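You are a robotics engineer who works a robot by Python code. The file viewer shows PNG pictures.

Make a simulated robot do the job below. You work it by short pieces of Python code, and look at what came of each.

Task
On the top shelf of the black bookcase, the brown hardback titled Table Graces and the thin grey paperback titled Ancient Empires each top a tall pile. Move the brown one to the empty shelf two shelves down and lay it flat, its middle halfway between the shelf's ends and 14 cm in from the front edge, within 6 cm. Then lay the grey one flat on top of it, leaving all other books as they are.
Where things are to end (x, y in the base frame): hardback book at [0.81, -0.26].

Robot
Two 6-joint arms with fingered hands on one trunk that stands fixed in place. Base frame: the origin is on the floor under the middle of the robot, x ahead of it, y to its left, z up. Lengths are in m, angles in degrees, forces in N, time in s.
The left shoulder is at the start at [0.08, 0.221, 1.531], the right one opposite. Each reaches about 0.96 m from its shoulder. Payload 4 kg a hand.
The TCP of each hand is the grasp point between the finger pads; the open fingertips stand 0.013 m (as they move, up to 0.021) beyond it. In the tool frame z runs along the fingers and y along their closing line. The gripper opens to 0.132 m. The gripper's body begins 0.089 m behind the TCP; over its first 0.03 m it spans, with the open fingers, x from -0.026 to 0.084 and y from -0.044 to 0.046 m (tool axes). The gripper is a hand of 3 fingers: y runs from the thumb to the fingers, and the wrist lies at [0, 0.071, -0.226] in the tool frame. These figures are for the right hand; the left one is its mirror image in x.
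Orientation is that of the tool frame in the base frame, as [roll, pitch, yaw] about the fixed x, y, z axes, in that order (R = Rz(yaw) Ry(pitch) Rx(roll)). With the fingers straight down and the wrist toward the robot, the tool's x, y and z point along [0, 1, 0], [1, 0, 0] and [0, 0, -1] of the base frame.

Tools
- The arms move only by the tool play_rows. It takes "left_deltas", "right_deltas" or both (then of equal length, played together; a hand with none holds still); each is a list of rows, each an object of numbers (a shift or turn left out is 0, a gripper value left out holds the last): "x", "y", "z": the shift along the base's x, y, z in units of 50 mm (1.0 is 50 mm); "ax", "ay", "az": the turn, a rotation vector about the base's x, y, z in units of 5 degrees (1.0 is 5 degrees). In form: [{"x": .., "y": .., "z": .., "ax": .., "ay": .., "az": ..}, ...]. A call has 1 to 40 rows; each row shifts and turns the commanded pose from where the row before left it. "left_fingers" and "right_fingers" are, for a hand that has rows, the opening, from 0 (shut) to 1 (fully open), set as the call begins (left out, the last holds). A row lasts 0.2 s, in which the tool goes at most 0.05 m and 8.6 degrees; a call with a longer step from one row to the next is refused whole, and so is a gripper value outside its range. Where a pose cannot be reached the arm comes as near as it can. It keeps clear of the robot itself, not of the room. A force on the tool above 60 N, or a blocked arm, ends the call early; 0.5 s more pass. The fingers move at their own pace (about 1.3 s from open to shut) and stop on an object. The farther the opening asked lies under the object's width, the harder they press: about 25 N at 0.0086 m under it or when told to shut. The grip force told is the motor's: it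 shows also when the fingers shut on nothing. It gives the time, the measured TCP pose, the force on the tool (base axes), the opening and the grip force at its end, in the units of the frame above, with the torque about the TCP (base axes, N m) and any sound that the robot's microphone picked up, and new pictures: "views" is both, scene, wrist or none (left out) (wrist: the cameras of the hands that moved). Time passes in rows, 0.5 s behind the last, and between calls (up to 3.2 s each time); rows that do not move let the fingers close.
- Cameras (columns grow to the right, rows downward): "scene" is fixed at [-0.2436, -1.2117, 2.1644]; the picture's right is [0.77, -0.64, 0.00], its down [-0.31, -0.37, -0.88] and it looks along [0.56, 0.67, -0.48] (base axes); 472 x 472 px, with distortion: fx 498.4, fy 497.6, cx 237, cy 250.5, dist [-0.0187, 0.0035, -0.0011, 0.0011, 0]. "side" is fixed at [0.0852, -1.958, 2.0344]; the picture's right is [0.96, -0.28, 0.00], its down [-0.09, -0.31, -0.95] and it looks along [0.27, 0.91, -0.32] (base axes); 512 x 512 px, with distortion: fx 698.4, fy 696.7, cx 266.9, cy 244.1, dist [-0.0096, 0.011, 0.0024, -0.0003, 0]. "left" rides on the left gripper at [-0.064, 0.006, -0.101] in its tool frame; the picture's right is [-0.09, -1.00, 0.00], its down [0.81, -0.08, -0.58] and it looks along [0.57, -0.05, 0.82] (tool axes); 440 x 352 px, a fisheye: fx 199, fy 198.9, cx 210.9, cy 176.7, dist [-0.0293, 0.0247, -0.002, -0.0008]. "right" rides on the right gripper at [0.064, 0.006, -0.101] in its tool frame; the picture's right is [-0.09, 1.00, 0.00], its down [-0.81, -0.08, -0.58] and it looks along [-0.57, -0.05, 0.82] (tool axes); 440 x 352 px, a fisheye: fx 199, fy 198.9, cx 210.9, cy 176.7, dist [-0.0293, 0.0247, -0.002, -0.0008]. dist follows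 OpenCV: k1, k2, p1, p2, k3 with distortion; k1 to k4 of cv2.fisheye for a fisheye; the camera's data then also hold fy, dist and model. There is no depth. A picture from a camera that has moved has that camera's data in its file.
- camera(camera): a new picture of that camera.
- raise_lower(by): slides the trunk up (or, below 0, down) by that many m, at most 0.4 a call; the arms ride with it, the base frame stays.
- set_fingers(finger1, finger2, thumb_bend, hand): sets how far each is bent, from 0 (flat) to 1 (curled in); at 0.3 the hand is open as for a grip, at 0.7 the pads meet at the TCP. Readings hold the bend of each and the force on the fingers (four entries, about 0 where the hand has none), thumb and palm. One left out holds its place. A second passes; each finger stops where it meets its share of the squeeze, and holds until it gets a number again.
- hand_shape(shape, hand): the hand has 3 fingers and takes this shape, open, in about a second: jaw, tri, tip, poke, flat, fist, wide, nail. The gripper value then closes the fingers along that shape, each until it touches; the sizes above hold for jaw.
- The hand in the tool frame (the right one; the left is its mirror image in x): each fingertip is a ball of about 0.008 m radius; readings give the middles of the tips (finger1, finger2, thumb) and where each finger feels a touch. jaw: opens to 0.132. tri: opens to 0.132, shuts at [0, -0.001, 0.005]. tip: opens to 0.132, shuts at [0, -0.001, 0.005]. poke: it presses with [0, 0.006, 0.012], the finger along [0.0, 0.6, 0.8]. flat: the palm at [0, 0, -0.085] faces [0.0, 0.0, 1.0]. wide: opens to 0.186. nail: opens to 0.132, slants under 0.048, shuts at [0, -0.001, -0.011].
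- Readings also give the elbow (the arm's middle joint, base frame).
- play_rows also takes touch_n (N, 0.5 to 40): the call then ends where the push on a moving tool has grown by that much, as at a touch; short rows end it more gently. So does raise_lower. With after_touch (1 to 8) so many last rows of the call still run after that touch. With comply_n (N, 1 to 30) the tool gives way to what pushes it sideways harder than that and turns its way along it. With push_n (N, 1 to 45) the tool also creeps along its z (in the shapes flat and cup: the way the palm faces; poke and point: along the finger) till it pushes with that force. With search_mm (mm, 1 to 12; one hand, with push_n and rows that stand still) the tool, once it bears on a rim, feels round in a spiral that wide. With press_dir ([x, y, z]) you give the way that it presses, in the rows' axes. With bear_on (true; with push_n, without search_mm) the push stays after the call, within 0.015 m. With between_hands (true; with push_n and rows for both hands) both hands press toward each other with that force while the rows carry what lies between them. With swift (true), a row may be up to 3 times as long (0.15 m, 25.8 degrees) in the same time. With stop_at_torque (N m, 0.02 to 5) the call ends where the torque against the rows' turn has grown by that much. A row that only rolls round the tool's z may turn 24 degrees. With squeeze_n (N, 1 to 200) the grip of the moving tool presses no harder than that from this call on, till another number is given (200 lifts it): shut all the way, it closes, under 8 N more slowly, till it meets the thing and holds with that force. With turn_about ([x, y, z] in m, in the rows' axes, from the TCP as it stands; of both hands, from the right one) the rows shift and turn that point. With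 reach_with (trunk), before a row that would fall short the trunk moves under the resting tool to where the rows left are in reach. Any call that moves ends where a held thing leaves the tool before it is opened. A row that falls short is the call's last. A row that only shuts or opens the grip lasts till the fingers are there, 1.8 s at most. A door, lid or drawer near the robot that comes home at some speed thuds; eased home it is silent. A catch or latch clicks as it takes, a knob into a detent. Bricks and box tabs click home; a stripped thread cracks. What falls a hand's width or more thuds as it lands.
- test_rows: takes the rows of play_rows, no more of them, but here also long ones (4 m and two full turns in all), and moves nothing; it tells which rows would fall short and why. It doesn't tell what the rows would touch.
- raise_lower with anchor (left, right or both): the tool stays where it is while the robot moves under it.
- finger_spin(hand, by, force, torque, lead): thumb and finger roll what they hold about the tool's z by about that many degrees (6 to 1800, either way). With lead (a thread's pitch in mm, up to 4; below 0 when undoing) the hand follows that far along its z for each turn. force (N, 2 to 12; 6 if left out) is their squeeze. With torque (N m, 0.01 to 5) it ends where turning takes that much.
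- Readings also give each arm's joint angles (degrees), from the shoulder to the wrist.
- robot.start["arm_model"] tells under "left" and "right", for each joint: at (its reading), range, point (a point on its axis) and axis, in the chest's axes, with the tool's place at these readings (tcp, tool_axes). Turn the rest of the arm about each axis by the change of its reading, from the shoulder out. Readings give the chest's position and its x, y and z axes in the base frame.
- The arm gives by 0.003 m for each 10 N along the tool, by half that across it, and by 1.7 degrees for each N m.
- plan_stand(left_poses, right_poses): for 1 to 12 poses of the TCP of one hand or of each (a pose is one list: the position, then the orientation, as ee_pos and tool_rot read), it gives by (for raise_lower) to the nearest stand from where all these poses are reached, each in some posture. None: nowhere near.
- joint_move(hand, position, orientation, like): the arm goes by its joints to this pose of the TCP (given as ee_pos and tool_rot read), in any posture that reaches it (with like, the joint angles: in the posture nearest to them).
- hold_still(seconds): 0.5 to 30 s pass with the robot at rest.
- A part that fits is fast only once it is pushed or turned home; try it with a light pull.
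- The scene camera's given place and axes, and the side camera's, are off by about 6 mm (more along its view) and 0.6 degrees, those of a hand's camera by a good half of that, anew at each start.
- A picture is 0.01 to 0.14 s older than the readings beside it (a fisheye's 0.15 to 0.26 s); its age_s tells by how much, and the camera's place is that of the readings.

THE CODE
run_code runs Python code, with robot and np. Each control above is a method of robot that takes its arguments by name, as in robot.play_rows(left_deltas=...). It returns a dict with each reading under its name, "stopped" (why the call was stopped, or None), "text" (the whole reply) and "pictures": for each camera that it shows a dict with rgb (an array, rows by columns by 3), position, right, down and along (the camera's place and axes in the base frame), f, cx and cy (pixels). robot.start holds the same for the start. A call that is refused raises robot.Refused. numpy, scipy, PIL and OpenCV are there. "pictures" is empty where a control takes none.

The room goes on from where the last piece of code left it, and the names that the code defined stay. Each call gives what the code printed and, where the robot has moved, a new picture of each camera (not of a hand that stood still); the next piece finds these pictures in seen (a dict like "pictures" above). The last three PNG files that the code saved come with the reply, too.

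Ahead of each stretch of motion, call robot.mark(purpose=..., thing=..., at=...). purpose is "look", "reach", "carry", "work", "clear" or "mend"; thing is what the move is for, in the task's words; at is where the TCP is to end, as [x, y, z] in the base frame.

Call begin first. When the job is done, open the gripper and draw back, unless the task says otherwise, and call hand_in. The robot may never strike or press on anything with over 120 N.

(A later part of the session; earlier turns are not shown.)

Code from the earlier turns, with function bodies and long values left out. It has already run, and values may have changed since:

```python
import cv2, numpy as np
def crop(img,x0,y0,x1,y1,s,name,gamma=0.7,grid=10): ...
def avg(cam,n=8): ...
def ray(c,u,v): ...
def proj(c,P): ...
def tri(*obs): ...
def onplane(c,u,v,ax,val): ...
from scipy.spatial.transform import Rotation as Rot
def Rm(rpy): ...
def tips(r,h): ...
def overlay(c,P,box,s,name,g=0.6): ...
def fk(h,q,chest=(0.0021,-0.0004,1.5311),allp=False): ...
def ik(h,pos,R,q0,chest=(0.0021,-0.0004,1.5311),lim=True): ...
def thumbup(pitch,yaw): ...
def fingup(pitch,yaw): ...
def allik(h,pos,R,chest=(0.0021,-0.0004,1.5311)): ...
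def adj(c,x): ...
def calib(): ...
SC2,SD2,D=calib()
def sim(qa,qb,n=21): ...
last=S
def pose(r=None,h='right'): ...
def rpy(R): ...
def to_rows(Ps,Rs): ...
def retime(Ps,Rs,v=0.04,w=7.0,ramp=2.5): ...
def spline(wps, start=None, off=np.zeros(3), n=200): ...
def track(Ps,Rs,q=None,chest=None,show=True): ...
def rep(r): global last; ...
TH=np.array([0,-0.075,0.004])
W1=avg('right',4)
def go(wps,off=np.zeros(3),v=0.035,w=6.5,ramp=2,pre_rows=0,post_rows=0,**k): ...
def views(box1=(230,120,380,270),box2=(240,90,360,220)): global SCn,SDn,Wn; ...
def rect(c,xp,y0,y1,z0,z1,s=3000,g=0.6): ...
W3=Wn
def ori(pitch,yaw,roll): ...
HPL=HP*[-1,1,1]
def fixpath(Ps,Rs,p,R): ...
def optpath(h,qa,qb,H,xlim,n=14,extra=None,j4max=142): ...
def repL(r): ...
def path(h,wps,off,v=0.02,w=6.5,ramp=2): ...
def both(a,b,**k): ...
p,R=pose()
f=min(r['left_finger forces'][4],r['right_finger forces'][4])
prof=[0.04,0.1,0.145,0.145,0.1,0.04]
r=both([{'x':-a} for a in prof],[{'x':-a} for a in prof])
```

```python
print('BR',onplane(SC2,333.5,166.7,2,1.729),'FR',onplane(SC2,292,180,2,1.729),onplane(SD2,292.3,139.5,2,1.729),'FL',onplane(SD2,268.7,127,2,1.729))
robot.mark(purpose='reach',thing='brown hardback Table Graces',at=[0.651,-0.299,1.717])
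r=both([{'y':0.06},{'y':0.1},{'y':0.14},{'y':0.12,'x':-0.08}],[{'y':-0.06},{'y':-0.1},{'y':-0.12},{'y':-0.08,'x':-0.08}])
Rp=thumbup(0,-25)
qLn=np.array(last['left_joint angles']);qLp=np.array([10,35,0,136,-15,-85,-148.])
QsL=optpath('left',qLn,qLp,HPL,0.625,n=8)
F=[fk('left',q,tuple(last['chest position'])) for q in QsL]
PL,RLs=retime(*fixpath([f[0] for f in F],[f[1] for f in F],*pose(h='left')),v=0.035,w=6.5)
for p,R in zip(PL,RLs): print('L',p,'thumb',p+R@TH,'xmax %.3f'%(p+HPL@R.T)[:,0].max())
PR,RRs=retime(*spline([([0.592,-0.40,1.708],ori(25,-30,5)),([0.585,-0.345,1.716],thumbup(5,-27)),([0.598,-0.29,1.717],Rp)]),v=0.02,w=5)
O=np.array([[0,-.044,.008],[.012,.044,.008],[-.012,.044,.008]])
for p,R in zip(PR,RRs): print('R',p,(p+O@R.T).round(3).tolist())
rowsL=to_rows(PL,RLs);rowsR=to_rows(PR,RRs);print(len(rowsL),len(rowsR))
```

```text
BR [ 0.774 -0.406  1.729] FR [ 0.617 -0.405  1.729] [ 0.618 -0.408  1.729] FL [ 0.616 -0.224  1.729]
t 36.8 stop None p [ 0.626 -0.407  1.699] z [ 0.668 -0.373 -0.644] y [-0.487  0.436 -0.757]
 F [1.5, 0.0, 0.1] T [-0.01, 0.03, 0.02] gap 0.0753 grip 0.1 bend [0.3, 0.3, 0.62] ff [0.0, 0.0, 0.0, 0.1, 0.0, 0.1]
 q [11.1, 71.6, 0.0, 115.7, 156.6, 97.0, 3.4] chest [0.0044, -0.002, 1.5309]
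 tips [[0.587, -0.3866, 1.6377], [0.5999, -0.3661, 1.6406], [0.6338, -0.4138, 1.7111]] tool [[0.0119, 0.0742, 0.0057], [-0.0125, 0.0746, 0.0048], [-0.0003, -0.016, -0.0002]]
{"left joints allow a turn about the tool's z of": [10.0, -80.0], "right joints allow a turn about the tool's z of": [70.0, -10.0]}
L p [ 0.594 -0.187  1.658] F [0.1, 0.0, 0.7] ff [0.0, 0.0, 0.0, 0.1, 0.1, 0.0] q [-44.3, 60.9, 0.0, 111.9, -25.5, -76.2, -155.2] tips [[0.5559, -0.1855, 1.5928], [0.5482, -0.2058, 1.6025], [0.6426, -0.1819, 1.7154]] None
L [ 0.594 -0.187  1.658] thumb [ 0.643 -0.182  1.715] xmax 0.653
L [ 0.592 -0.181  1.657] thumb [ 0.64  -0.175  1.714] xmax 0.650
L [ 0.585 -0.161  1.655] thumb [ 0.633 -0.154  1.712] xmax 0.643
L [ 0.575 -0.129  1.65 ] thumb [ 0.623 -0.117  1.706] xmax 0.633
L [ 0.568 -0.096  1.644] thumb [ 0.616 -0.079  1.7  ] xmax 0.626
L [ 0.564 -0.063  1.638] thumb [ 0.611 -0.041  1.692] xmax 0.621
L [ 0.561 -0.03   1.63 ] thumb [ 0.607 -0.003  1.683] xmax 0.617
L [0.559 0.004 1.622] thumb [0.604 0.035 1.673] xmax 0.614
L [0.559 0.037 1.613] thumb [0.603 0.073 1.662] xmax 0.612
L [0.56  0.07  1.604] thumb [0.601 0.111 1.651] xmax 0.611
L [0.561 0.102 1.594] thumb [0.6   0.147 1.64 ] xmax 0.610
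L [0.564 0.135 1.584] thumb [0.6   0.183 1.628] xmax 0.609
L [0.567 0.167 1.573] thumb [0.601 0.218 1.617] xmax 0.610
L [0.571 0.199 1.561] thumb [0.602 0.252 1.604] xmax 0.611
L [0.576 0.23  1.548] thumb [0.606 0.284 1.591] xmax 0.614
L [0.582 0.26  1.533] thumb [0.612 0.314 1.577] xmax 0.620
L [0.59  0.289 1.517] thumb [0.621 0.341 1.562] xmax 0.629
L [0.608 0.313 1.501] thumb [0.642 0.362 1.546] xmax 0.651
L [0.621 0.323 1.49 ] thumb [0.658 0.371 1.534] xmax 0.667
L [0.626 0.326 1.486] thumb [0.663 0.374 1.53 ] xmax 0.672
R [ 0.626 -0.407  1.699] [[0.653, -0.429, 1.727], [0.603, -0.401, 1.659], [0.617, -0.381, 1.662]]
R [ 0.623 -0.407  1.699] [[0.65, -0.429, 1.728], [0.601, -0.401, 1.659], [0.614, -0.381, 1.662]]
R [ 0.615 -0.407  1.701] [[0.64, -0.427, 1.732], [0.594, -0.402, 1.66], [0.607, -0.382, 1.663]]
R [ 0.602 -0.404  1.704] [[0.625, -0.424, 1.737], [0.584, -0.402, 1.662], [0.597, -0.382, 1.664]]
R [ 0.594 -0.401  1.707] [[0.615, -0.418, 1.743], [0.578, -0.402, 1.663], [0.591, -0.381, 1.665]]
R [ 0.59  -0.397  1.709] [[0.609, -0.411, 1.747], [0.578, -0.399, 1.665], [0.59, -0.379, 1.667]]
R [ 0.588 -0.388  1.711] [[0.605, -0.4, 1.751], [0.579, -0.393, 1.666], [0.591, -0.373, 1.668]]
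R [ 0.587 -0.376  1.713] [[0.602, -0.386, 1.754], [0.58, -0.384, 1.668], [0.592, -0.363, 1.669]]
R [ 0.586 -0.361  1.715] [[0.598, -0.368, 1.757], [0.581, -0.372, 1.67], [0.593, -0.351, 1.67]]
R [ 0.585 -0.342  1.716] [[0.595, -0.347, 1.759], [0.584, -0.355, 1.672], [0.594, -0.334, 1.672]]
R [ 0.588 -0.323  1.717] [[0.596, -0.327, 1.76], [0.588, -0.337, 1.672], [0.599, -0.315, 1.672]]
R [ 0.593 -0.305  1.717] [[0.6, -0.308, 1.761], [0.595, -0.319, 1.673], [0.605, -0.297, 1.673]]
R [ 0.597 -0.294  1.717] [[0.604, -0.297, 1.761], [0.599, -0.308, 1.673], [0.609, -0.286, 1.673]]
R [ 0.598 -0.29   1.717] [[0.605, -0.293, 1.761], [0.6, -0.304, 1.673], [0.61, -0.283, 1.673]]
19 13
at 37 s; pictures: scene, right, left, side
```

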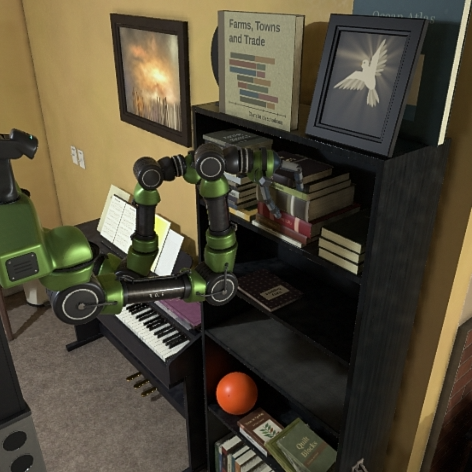

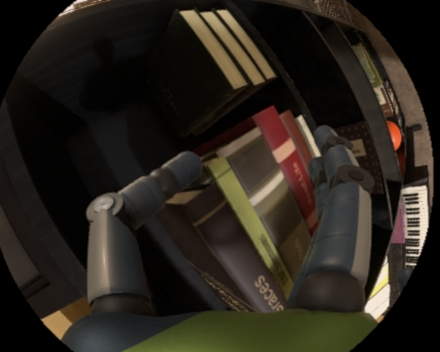

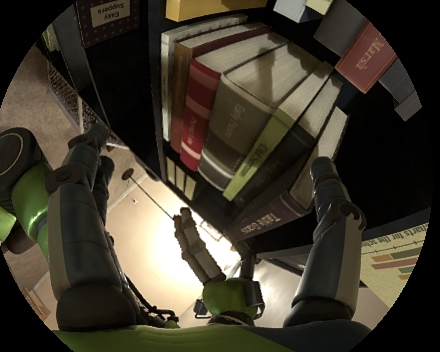

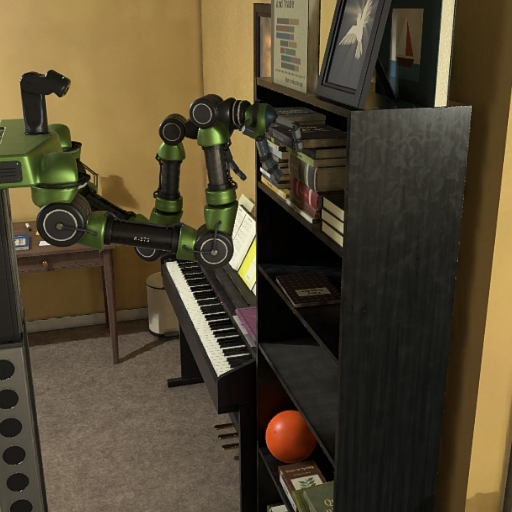

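```python
k=int(np.argmax([f[0][1]>0.285 for f in F]))
PL,RLs=retime(*fixpath([f[0] for f in F[:k]],[f[1] for f in F[:k]],*pose(h='left')),v=0.038,w=6.5)
r=both(to_rows(PL,RLs),rowsR,right_fingers=0.55)
views((220,120,380,250),(220,80,360,200))
```

```text
t 41.3 stop None p [ 0.597 -0.29   1.716] z [ 0.906 -0.423 -0.005] y [-0.005  0.001 -1.   ]
 F [0.1, 0.2, -0.4] T [0.0, -0.02, 0.01] gap 0.0719 grip 0.1 bend [0.48, 0.48, 0.48] ff [0.1, 0.0, 0.0, 0.1, 0.0, 0.0]
 q [-4.9, 47.3, 0.0, 137.8, 152.1, 54.6, -3.2] chest [0.004, -0.0001, 1.5311]
 tips [[0.5967, -0.3032, 1.6723], [0.606, -0.2816, 1.672], [0.6014, -0.2916, 1.7608]] tool [[0.0119, 0.0442, 0.0056], [-0.0116, 0.0445, 0.0049], [-0.0005, -0.0443, 0.0045]]
{"left joints allow a turn about the tool's z of": [30.0, -40.0], "right joints allow a turn about the tool's z of": [120.0, -10.0]}
L p [0.587 0.285 1.519] F [-0.4, -0.5, 1.5] ff [0.0, 0.1, 0.0, 0.0, 0.0, 0.1] q [-1.1, 39.2, 0.0, 142.4, -32.3, -93.9, -149.1] tips [[0.5584, 0.2425, 1.4637], [0.5697, 0.2264, 1.4769], [0.6175, 0.3377, 1.5638]] None
at 41 s; pictures: scene, right, left, side, a.png, b.png, c.png
```

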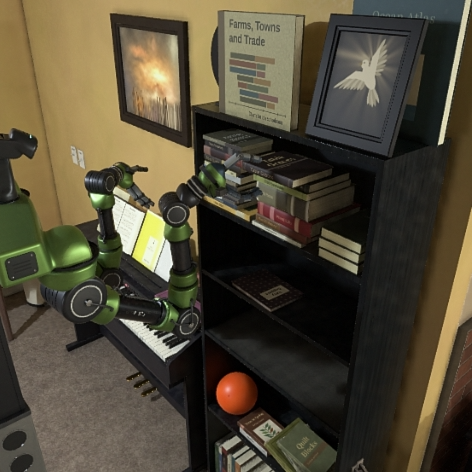

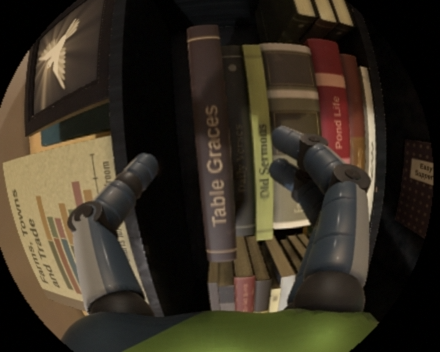

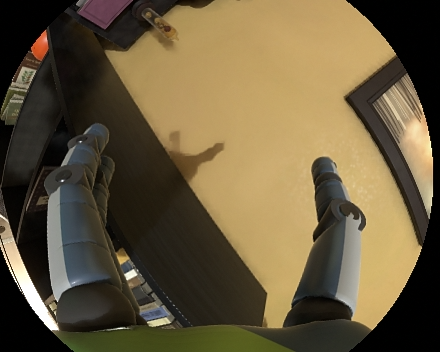

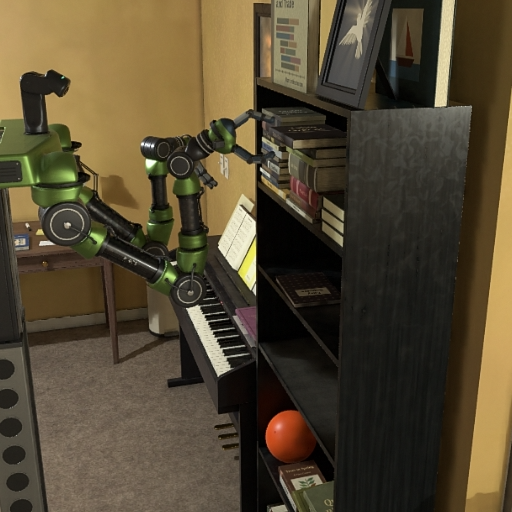

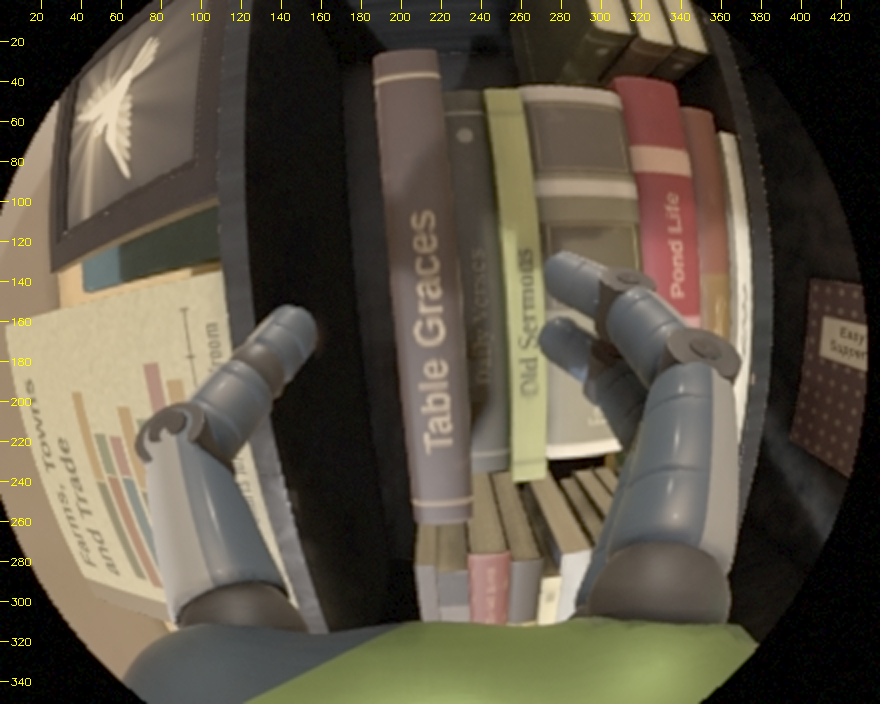

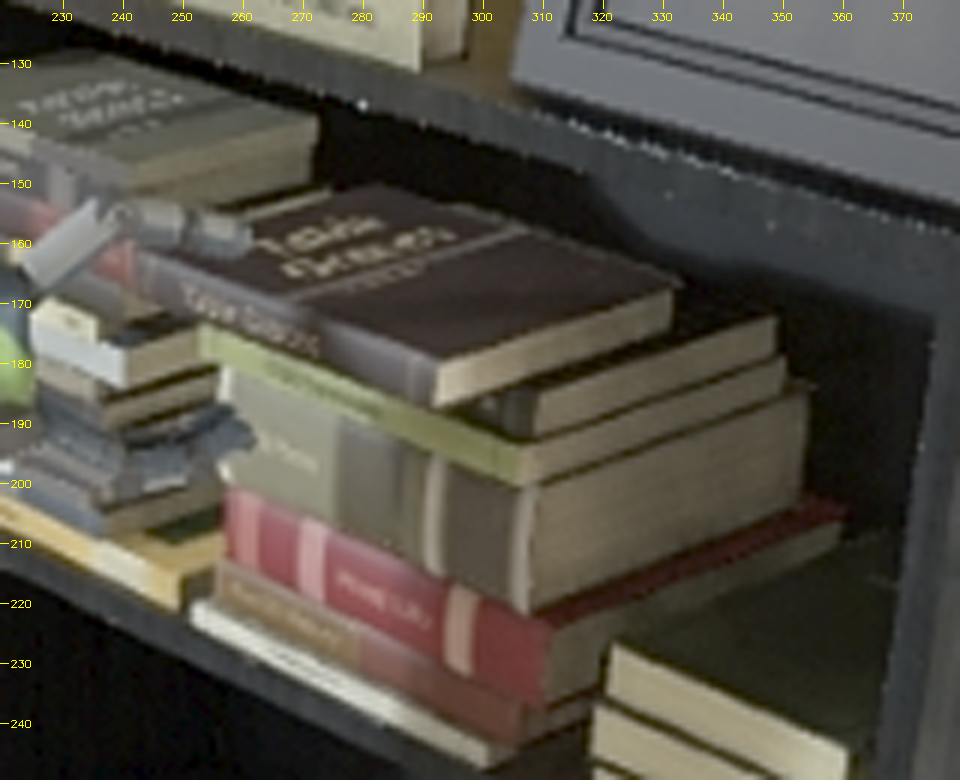

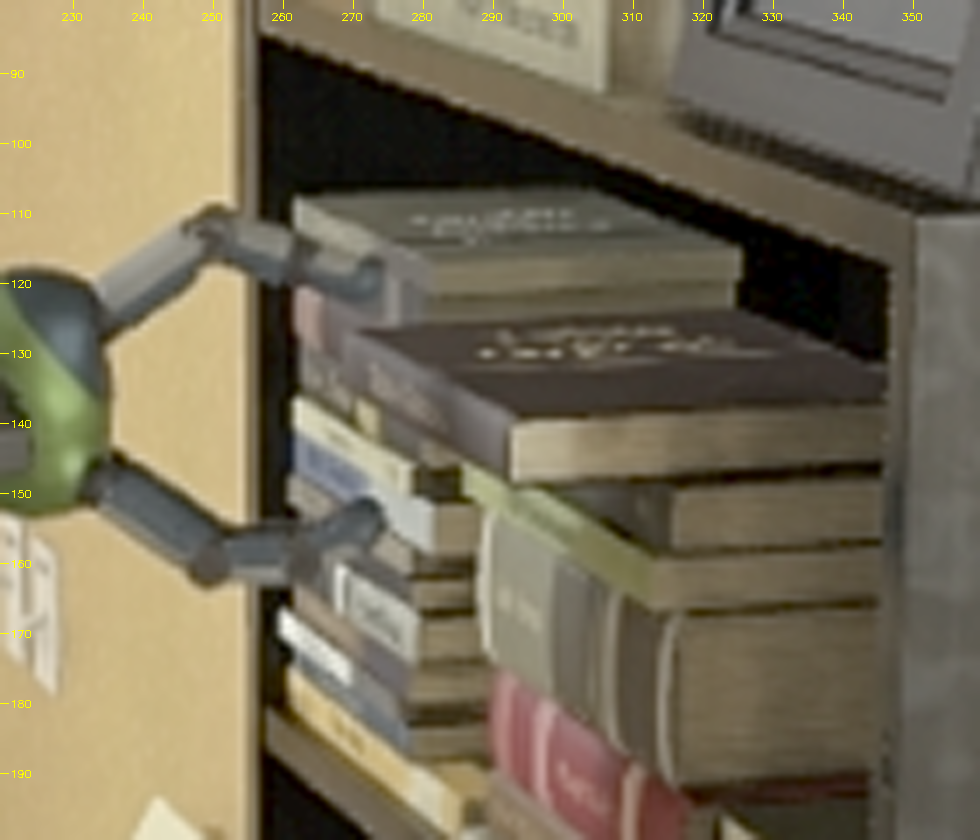

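```python
print('FR top',tri((Wn,186.5,27),(SCn,292,180),(SDn,292.5,139.5)))
print('FR bot',tri((Wn,218,25),(SCn,292,188.5),(SDn,292.7,149)))
print('FL top',tri((Wn,207.5,260),(SDn,268.5,126.7)), onplane(Wn,207.5,260,0,0.617))
print('green FR',tri((Wn,242.5,44),(SCn,306.5,193.7),(SDn,313.3,159.3)),'green FL',tri((Wn,256.5,239),(SCn,252.7,173),(SDn,285.7,144)))
print('DV dot',tri((Wn,232,66.5),(W1,134.5,76.5),(W3,136.5,36.5)))
```

```text
FR top (array([ 0.62 , -0.402,  1.728]), [0.0007, 0.0005, 0.0004])
FR bot (array([ 0.622, -0.402,  1.704]), [0.0005, 0.0002, 0.0005])
FL top (array([ 0.619, -0.21 ,  1.728]), [0.0003, 0.0003]) [ 0.617 -0.212  1.728]
green FR (array([ 0.671, -0.408,  1.678]), [0.0006, 0.0008, 0.0004]) green FL (array([ 0.671, -0.198,  1.677]), [0.0005, 0.0009, 0.0008])
DV dot (array([ 0.683, -0.384,  1.69 ]), [0.0024, 0.003, 0.0014])
at 41 s; pictures: none, as the robot has not moved
```

```python
robot.mark(purpose='reach',thing='brown hardback Table Graces',at=[0.650,-0.303,1.7165])
r=go([([0.650,-0.303,1.7168],Rp)],v=0.016)
r=robot.play_rows(right_deltas=[{'x':0.}],right_fingers=0.0);rep(r)
pG,RG=pose()
if 0.015<r['right_finger_gap']<0.028:
    robot.mark(purpose='carry',thing='brown hardback Table Graces',at=[0.645,-0.26,0.975])
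    r=go([(pG+[-0.004,0,0.018],Rot.from_euler('y',-3,degrees=True).as_matrix()@RG)],v=0.006)
views((220,120,380,250),(220,80,360,200))
```

```text
t 42.9 stop None p [ 0.65  -0.303  1.718] z [ 0.906 -0.424  0.003] y [ 0.005  0.002 -1.   ]
 F [-0.3, -0.2, 0.2] T [-0.01, 0.01, -0.01] gap 0.0719 grip 0.1 bend [0.48, 0.48, 0.48] ff [0.0, 0.0, 0.0, 0.1, 0.0, 0.0]
 q [-2.1, 47.9, 0.0, 128.8, 151.3, 46.6, 2.4] chest [0.0042, -0.0001, 1.5311]
 tips [[0.6501, -0.3162, 1.6736], [0.6595, -0.2946, 1.6734], [0.654, -0.3046, 1.7621]] tool [[0.0119, 0.0442, 0.0056], [-0.0116, 0.0445, 0.0049], [-0.0005, -0.0443, 0.0045]]
{"right joints allow a turn about the tool's z of": [130.0, -10.0]}
t 45.5 stop None p [ 0.652 -0.305  1.717] z [ 0.908 -0.419  0.002] y [ 0.002  0.001 -1.   ]
 F [0.7, -1.2, 0.4] T [0.03, 0.08, 0.02] gap 0.0208 grip 24.7 bend [0.64, 0.64, 0.64] ff [12.3, 12.2, 0.0, 0.0, 25.1, 0.0]
 q [-1.9, 48.1, 0.0, 128.6, 151.5, 46.7, 2.4] chest [0.0046, -0.0014, 1.5312]
 tips [[0.6518, -0.3173, 1.6985], [0.6623, -0.296, 1.6982], [0.6548, -0.3056, 1.7354]] tool [[0.0117, 0.0181, 0.0048], [-0.0121, 0.0184, 0.0054], [-0.0003, -0.0188, 0.0027]]
{'left_mean force': [-0.12, -0.16, 0.09], 'right_mean force': [0.09, -0.07, 0.02], 'right_touch': [[0.0114, 0.0129, 0.0047], [-0.0127, 0.0132, 0.0054], [0.0004, -0.0118, 0.0036]], "right joints allow a turn about the tool's z of": [130.0, -10.0]}
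t 47.2 stop None p [ 0.648 -0.305  1.735] z [ 0.906 -0.42   0.049] y [ 0.052 -0.003 -0.999]
 F [-0.7, 0.1, -4.2] T [-0.03, 0.26, 0.0] gap 0.0209 grip 24.9 bend [0.64, 0.64, 0.64] ff [13.3, 14.2, 0.0, 0.1, 22.1, 0.0]
 q [-1.9, 49.2, 0.0, 128.3, 150.9, 44.9, 3.3] chest [0.005, -0.0016, 1.5312]
 tips [[0.6481, -0.3173, 1.7172], [0.6583, -0.2958, 1.7167], [0.6495, -0.3055, 1.7519]] tool [[0.0117, 0.0181, 0.0048], [-0.0121, 0.0191, 0.005], [-0.0002, -0.0165, 0.0028]]
{'right_touch': [[0.0114, 0.0126, 0.0045], [-0.0126, 0.0141, 0.0045], [0.0005, -0.012, 0.0034]], "right joints allow a turn about the tool's z of": [130.0, -10.0]}
at 47 s; pictures: scene, right, side, a.png, b.png, c.png
```

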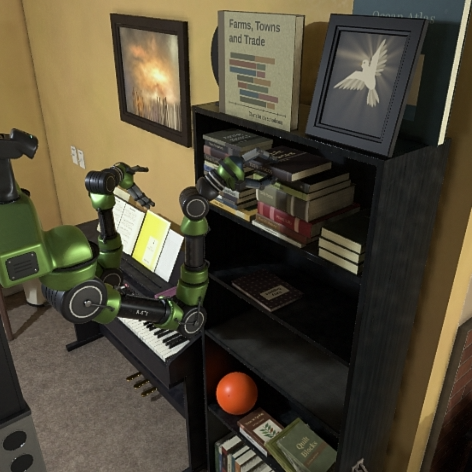

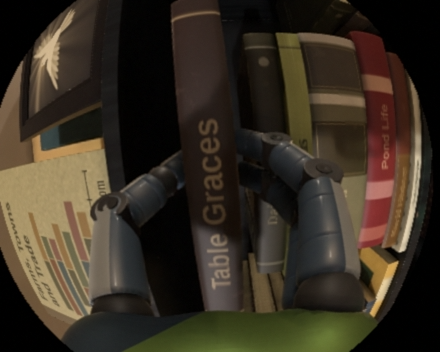

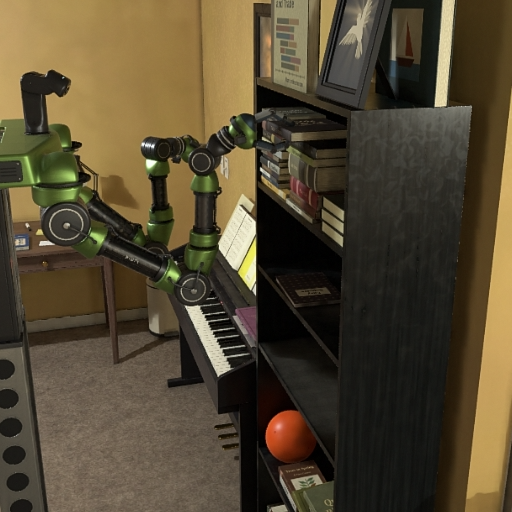

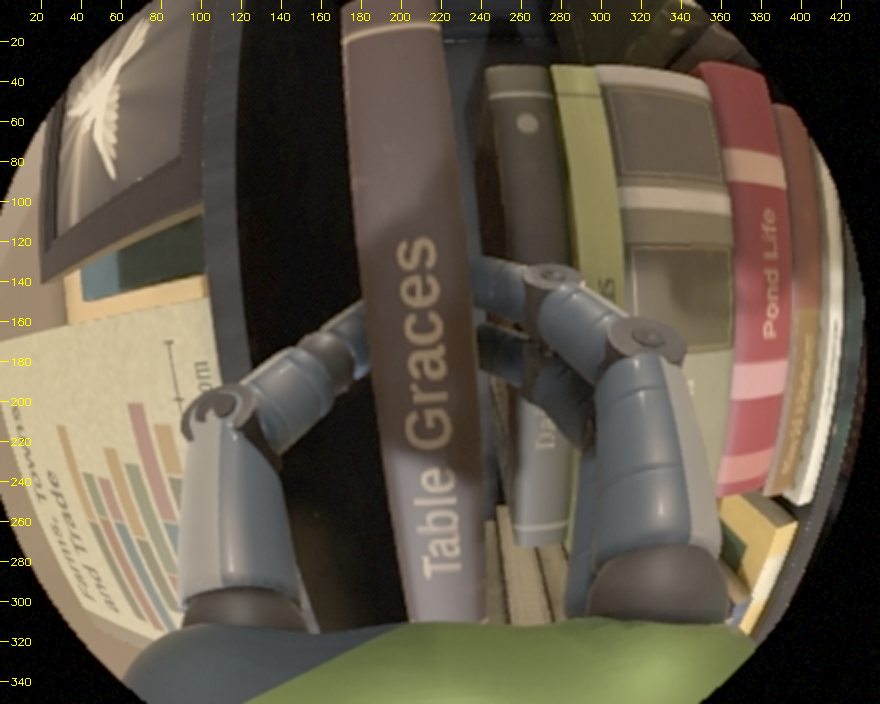

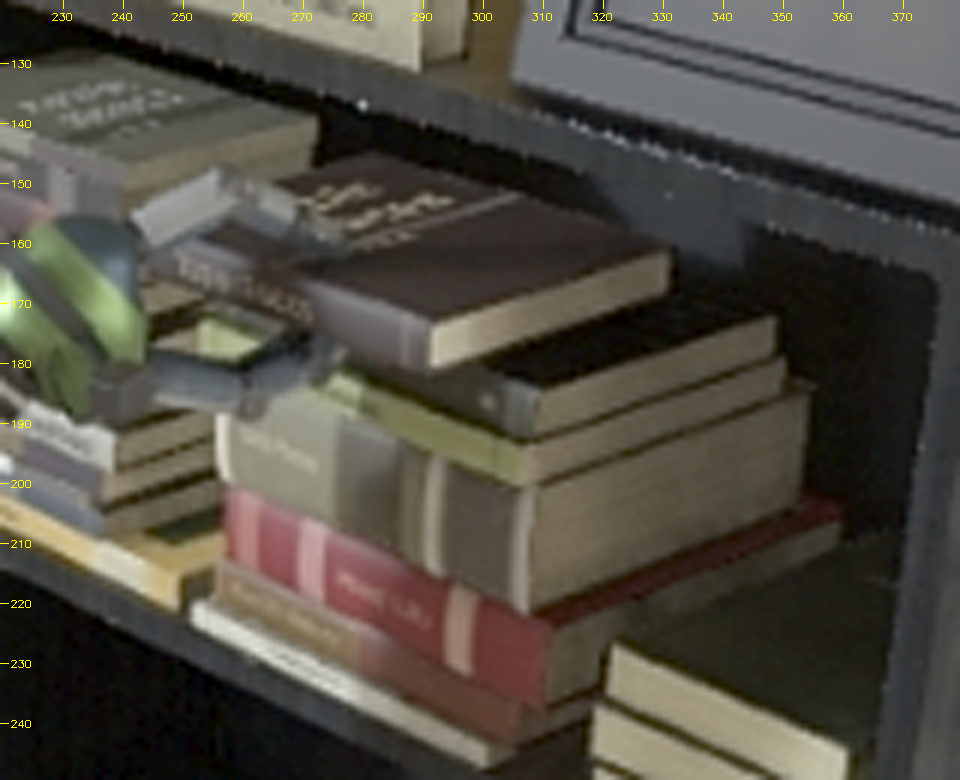

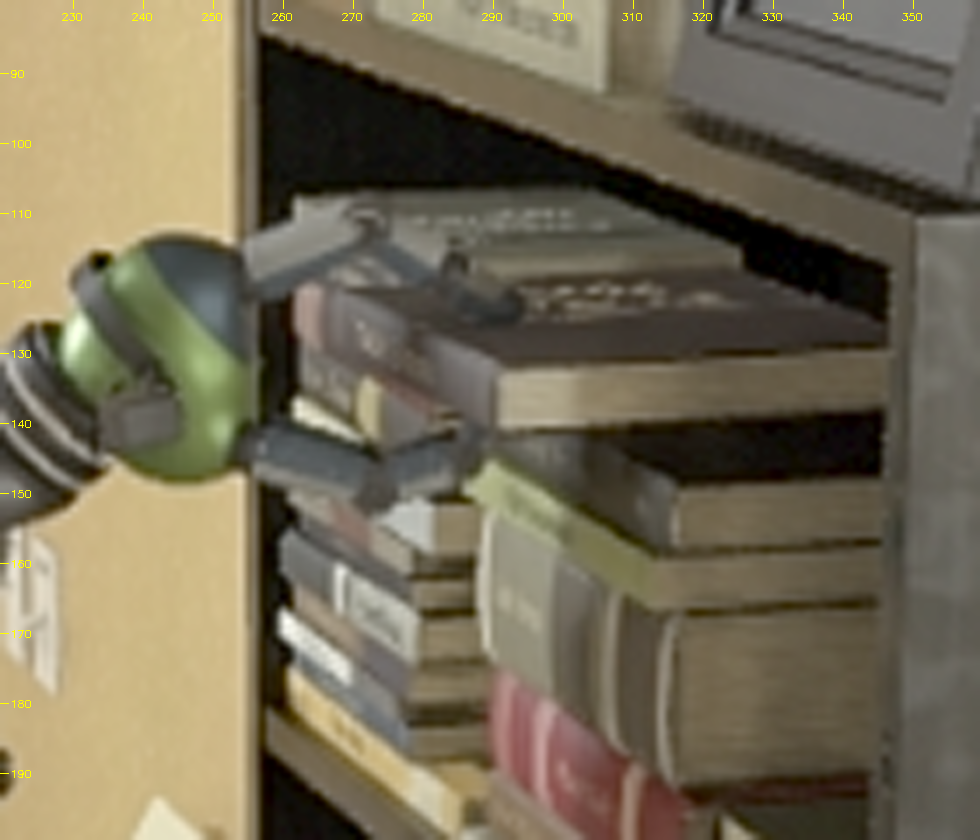

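```python
BK=(np.array([[x,y,z] for x in(.620,.774) for y in(-.403,-.208) for z in(1.705,1.729)])-pG)@RG
def carryR(yaw,up=2): return Rot.from_euler('z',yaw+25,degrees=True).as_matrix()@Rot.from_euler('y',-up,degrees=True).as_matrix()@Rp
p0,R0=pose()
wps=[([0.575,-0.29,1.737],R0),([0.522,-0.255,1.715],carryR(-26)),([0.508,-0.175,1.63],carryR(-28)),([0.508,-0.16,1.55],carryR(-28)),([0.512,-0.19,1.42],carryR(-28)),([0.518,-0.24,1.27],carryR(-27)),([0.535,-0.258,1.16],carryR(-25)),([0.60,-0.263,1.10],carryR(-25)),([0.643,-0.263,1.09],carryR(-25))]
Ps,Rs=retime(*spline(wps),v=0.034,ramp=4)
q=np.array(last['right_joint angles']);ch=tuple(last['chest position'])
for p,R in zip(Ps,Rs):
    q,e=ik('right',p,R,q,ch);B=p+BK@R.T;print(p,q.round(0),round(e,2),'book xmax %.3f'%B[:,0].max(),'wrist',fk('right',q,ch,True)[2][5])
rows=to_rows(Ps,Rs);print(len(rows),robot.test_rows(right_deltas=rows)['text'])
```

```text
[ 0.648 -0.305  1.735] [ -2.  49.   0. 128. 151.  44.   4.] 0.0 book xmax 0.770 wrist [ 0.447 -0.21   1.654]
[ 0.644 -0.304  1.736] [ -2.  49.   0. 129. 151.  45.   3.] 0.0 book xmax 0.766 wrist [ 0.443 -0.21   1.654]
[ 0.631 -0.303  1.736] [ -2.  49.   0. 131. 152.  47.   2.] 0.0 book xmax 0.754 wrist [ 0.431 -0.209  1.654]
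[ 0.611 -0.3    1.737] [ -3.  48.   0. 134. 152.  50.  -0.] 0.0 book xmax 0.733 wrist [ 0.41  -0.206  1.655]
[ 0.583 -0.293  1.737] [ -5.  48.   0. 139. 152.  53.  -3.] 0.0 book xmax 0.706 wrist [ 0.383 -0.198  1.655]
[ 0.553 -0.281  1.733] [ -8.  48.   0. 143. 151.  58.  -6.] 0.0 book xmax 0.676 wrist [ 0.353 -0.185  1.653]
[ 0.528 -0.264  1.722] [-13.  47.   0. 147. 146.  59.  -9.] 0.24 book xmax 0.652 wrist [ 0.33  -0.164  1.644]
[ 0.517 -0.239  1.703] [-21.  43.   0. 147. 136.  56.  -8.] 0.88 book xmax 0.642 wrist [ 0.326 -0.131  1.629]
[ 0.512 -0.215  1.682] [-26.  39.   0. 147. 128.  52.  -4.] 0.83 book xmax 0.638 wrist [ 0.322 -0.103  1.607]
[ 0.509 -0.192  1.659] [-31.  33.   0. 147. 120.  48.   1.] 0.51 book xmax 0.636 wrist [ 0.317 -0.082  1.582]
[ 0.508 -0.175  1.631] [-34.  27.   0. 147. 112.  46.   8.] 0.15 book xmax 0.635 wrist [ 0.313 -0.068  1.553]
[ 0.508 -0.166  1.599] [-35.  21.   0. 147. 105.  44.  17.] 0.0 book xmax 0.635 wrist [ 0.311 -0.061  1.521]
[ 0.508 -0.161  1.567] [-36.  15.   0. 146.  96.  43.  28.] 0.0 book xmax 0.635 wrist [ 0.311 -0.055  1.489]
[ 0.508 -0.161  1.534] [-36.   9.   0. 144.  89.  43.  38.] 0.0 book xmax 0.635 wrist [ 0.311 -0.055  1.456]
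[ 0.509 -0.166  1.502] [-35.   3.   0. 143.  82.  43.  48.] 0.0 book xmax 0.636 wrist [ 0.312 -0.06   1.424]
[ 0.51  -0.175  1.47 ] [-34.  -2.   0. 141.  76.  43.  58.] 0.0 book xmax 0.637 wrist [ 0.313 -0.069  1.392]
[ 0.511 -0.185  1.439] [-32.  -6.   0. 139.  70.  44.  68.] 0.0 book xmax 0.639 wrist [ 0.315 -0.079  1.361]
[ 0.512 -0.194  1.407] [-30. -10.   0. 137.  65.  45.  77.] 0.0 book xmax 0.640 wrist [ 0.316 -0.088  1.33 ]
[ 0.513 -0.204  1.376] [-28. -13.   0. 134.  60.  46.  86.] 0.0 book xmax 0.640 wrist [ 0.317 -0.099  1.299]
[ 0.514 -0.216  1.346] [-25. -16.   0. 131.  55.  47.  95.] 0.0 book xmax 0.641 wrist [ 0.317 -0.111  1.268]
[ 0.516 -0.227  1.315] [-23. -18.   0. 127.  50.  49. 103.] 0.0 book xmax 0.642 wrist [ 0.318 -0.123  1.237]
[ 0.517 -0.237  1.284] [-21. -20.   0. 123.  46.  51. 111.] 0.0 book xmax 0.643 wrist [ 0.319 -0.134  1.206]
[ 0.519 -0.244  1.252] [-19. -20.   0. 118.  42.  53. 118.] 0.0 book xmax 0.645 wrist [ 0.32  -0.142  1.174]
[ 0.523 -0.25   1.22 ] [-17. -20.   0. 112.  39.  55. 125.] 0.0 book xmax 0.647 wrist [ 0.323 -0.151  1.142]
[ 0.528 -0.255  1.188] [-15. -19.   0. 106.  35.  58. 131.] 0.0 book xmax 0.651 wrist [ 0.327 -0.158  1.11 ]
[ 0.536 -0.258  1.156] [-13. -17.   0.  99.  32.  61. 136.] 0.0 book xmax 0.659 wrist [ 0.335 -0.163  1.078]
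[ 0.555 -0.261  1.13 ] [-12. -14.   0.  92.  31.  64. 139.] 0.0 book xmax 0.678 wrist [ 0.354 -0.166  1.052]
[ 0.581 -0.263  1.11 ] [-11.  -9.   0.  84.  29.  66. 142.] 0.0 book xmax 0.703 wrist [ 0.379 -0.167  1.032]
[ 0.607 -0.263  1.098] [-10.  -4.   0.  77.  28.  67. 144.] 0.0 book xmax 0.729 wrist [ 0.405 -0.168  1.02 ]
[ 0.627 -0.263  1.092] [ -9.  -1.   0.  73.  27.  68. 145.] 0.0 book xmax 0.749 wrist [ 0.425 -0.168  1.014]
[ 0.639 -0.263  1.09 ] [ -9.   1.   0.  70.  27.  68. 146.] 0.0 book xmax 0.761 wrist [ 0.437 -0.168  1.013]
[ 0.643 -0.263  1.09 ] [ -9.   2.   0.  69.  27.  68. 146.] 0.0 book xmax 0.765 wrist [ 0.441 -0.168  1.012]
31 right hand would fall short: row 6, 7, 8 (row 6: joint 3 at its end (1 is at the shoulder); short by 0.005 m and 0.0 degrees; another posture of the arm reaches the last pose; with reach_with the robot looks for a place from which the rows are in reach)
right fingertips at the last pose, as now bent (base frame): [[0.643, -0.276, 1.073], [0.653, -0.254, 1.072], [0.645, -0.264, 1.108]]
at 47 s; pictures: scene, side
```

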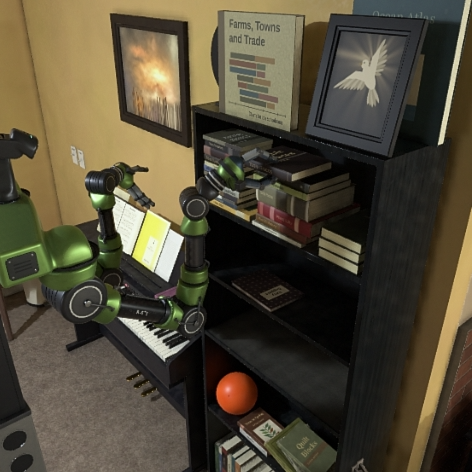

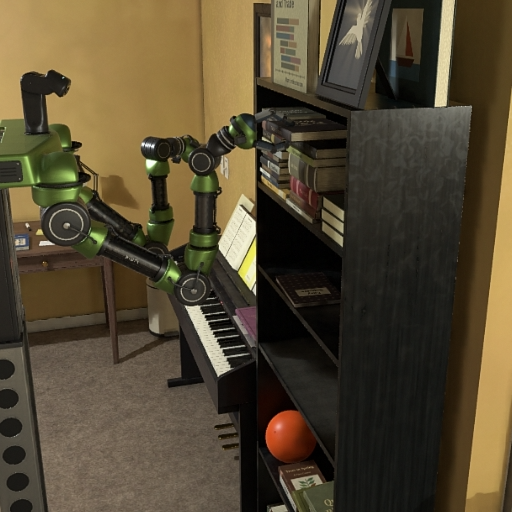

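```python
wps=[([0.578,-0.285,1.737],R0),([0.528,-0.232,1.728],carryR(-28)),([0.512,-0.172,1.665],carryR(-30)),([0.509,-0.155,1.57],carryR(-30)),([0.511,-0.185,1.42],carryR(-29)),([0.517,-0.238,1.27],carryR(-27)),([0.533,-0.258,1.16],carryR(-25)),([0.60,-0.263,1.10],carryR(-25)),([0.643,-0.263,1.09],carryR(-25))]
Ps,Rs=retime(*spline(wps),v=0.032,ramp=4)
q=np.array(last['right_joint angles']);ok=True
for p,R in zip(Ps,Rs):
    q,e=ik('right',p,R,q,ch);B=p+BK@R.T;print(p,q.round(0),round(e,2),'book xmax %.3f ymax %.3f'%(B[:,0].max(),B[:,1].max()))
    if B[:,0].max()>0.658 and 1.165<p[2] and (p[2]<1.725 or B[:,1].max()>-0.15): ok=False
rows=to_rows(Ps,Rs);t=robot.test_rows(right_deltas=rows)['text'];print(len(rows),ok,t)
if ok and 'every row is in reach' in t:
    r=robot.play_rows(right_deltas=rows);rep(r)
    views((190,260,370,440),(220,260,360,440))
```

```text
[ 0.648 -0.305  1.735] [ -2.  49.   0. 128. 151.  44.   4.] 0.0 book xmax 0.770 ymax -0.208
[ 0.644 -0.304  1.736] [ -2.  49.   0. 129. 151.  45.   3.] 0.0 book xmax 0.766 ymax -0.208
[ 0.632 -0.303  1.736] [ -2.  49.   0. 131. 152.  47.   2.] 0.0 book xmax 0.755 ymax -0.206
[ 0.613 -0.299  1.737] [ -3.  48.   0. 134. 152.  49.   0.] 0.0 book xmax 0.736 ymax -0.202
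[ 0.588 -0.29   1.737] [ -5.  48.   0. 138. 152.  53.  -3.] 0.0 book xmax 0.710 ymax -0.193
[ 0.562 -0.274  1.736] [ -9.  48.   0. 142. 149.  56.  -6.] 0.0 book xmax 0.684 ymax -0.177
[ 0.54  -0.252  1.733] [-16.  48.   0. 144. 143.  58.  -9.] 0.0 book xmax 0.666 ymax -0.154
[ 0.526 -0.226  1.725] [-23.  47.   0. 145. 135.  56. -10.] 0.0 book xmax 0.653 ymax -0.127
[ 0.518 -0.202  1.708] [-28.  43.   0. 145. 127.  53.  -8.] 0.0 book xmax 0.647 ymax -0.103
[ 0.514 -0.182  1.684] [-33.  39.   0. 144. 119.  50.  -3.] 0.0 book xmax 0.644 ymax -0.083
[ 0.511 -0.169  1.656] [-35.  33.   0. 145. 112.  47.   4.] 0.0 book xmax 0.642 ymax -0.070
[ 0.51  -0.161  1.626] [-36.  27.   0. 145. 105.  46.  12.] 0.0 book xmax 0.640 ymax -0.062
[ 0.509 -0.157  1.596] [-37.  21.   0. 144.  98.  44.  21.] 0.0 book xmax 0.640 ymax -0.057
[ 0.509 -0.155  1.565] [-38.  16.   0. 143.  92.  44.  30.] 0.0 book xmax 0.639 ymax -0.056
[ 0.509 -0.158  1.534] [-37.  10.   0. 143.  86.  44.  39.] 0.0 book xmax 0.639 ymax -0.058
[ 0.51  -0.163  1.503] [-36.   5.   0. 142.  80.  44.  48.] 0.0 book xmax 0.639 ymax -0.064
[ 0.51  -0.171  1.473] [-35.  -0.   0. 140.  75.  45.  57.] 0.0 book xmax 0.639 ymax -0.072
[ 0.511 -0.179  1.444] [-33.  -5.   0. 139.  70.  45.  66.] 0.0 book xmax 0.640 ymax -0.080
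[ 0.511 -0.187  1.414] [-32.  -9.   0. 137.  65.  46.  74.] 0.0 book xmax 0.640 ymax -0.088
[ 0.512 -0.196  1.384] [-30. -12.   0. 134.  61.  47.  83.] 0.0 book xmax 0.640 ymax -0.098
[ 0.513 -0.208  1.355] [-27. -15.   0. 131.  56.  48.  91.] 0.0 book xmax 0.640 ymax -0.109
[ 0.514 -0.219  1.327] [-25. -17.   0. 128.  52.  49.  99.] 0.0 book xmax 0.641 ymax -0.121
[ 0.515 -0.23   1.298] [-22. -19.   0. 124.  48.  51. 107.] 0.0 book xmax 0.642 ymax -0.132
[ 0.517 -0.238  1.268] [-20. -20.   0. 120.  44.  52. 114.] 0.0 book xmax 0.643 ymax -0.141
[ 0.52  -0.245  1.238] [-18. -20.   0. 115.  41.  54. 121.] 0.0 book xmax 0.644 ymax -0.148
[ 0.523 -0.251  1.208] [-16. -20.   0. 110.  37.  56. 127.] 0.0 book xmax 0.647 ymax -0.154
[ 0.528 -0.256  1.177] [-14. -19.   0. 104.  34.  59. 132.] 0.0 book xmax 0.651 ymax -0.159
[ 0.538 -0.259  1.148] [-13. -17.   0.  98.  32.  62. 137.] 0.0 book xmax 0.661 ymax -0.162
[ 0.559 -0.261  1.125] [-12. -13.   0.  90.  30.  64. 140.] 0.0 book xmax 0.681 ymax -0.165
[ 0.584 -0.263  1.108] [-10.  -8.   0.  83.  29.  66. 142.] 0.0 book xmax 0.706 ymax -0.166
[ 0.609 -0.263  1.097] [-10.  -4.   0.  77.  28.  67. 144.] 0.0 book xmax 0.731 ymax -0.166
[ 0.628 -0.263  1.092] [ -9.  -1.   0.  73.  27.  68. 145.] 0.0 book xmax 0.750 ymax -0.166
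[ 0.639 -0.263  1.09 ] [ -9.   1.   0.  70.  27.  68. 146.] 0.0 book xmax 0.761 ymax -0.166
[ 0.643 -0.263  1.09 ] [ -9.   2.   0.  69.  27.  68. 146.] 0.0 book xmax 0.765 ymax -0.166
33 True every row is in reach
right fingertips at the last pose, as now bent (base frame): [[0.643, -0.275, 1.073], [0.653, -0.253, 1.072], [0.645, -0.263, 1.108]]
t 54.4 stop None p [ 0.643 -0.261  1.091] z [ 0.903 -0.428  0.037] y [ 0.041  0.002 -0.999]
 F [0.1, 0.2, -6.1] T [0.0, 0.27, 0.0] gap 0.021 grip 25.1 bend [0.64, 0.64, 0.64] ff [13.0, 15.1, 0.1, 0.0, 22.7, 0.1]
 q [-8.8, 1.8, 0.0, 69.8, 27.1, 68.6, 145.8] chest [0.0038, -0.001, 1.5319]
 tips [[0.6428, -0.2733, 1.0732], [0.6532, -0.2519, 1.0726], [0.6446, -0.2617, 1.1079]] tool [[0.0117, 0.0181, 0.0048], [-0.0121, 0.0191, 0.005], [-0.0002, -0.0165, 0.0028]]
{'right_touch': [[0.0109, 0.0136, 0.005], [-0.0125, 0.0138, 0.0048], [0.0, -0.0117, 0.0028]], "right joints allow a turn about the tool's z of": [50.0, -90.0]}
at 54 s; pictures: scene, right, side, a.png, b.png, c.png
```

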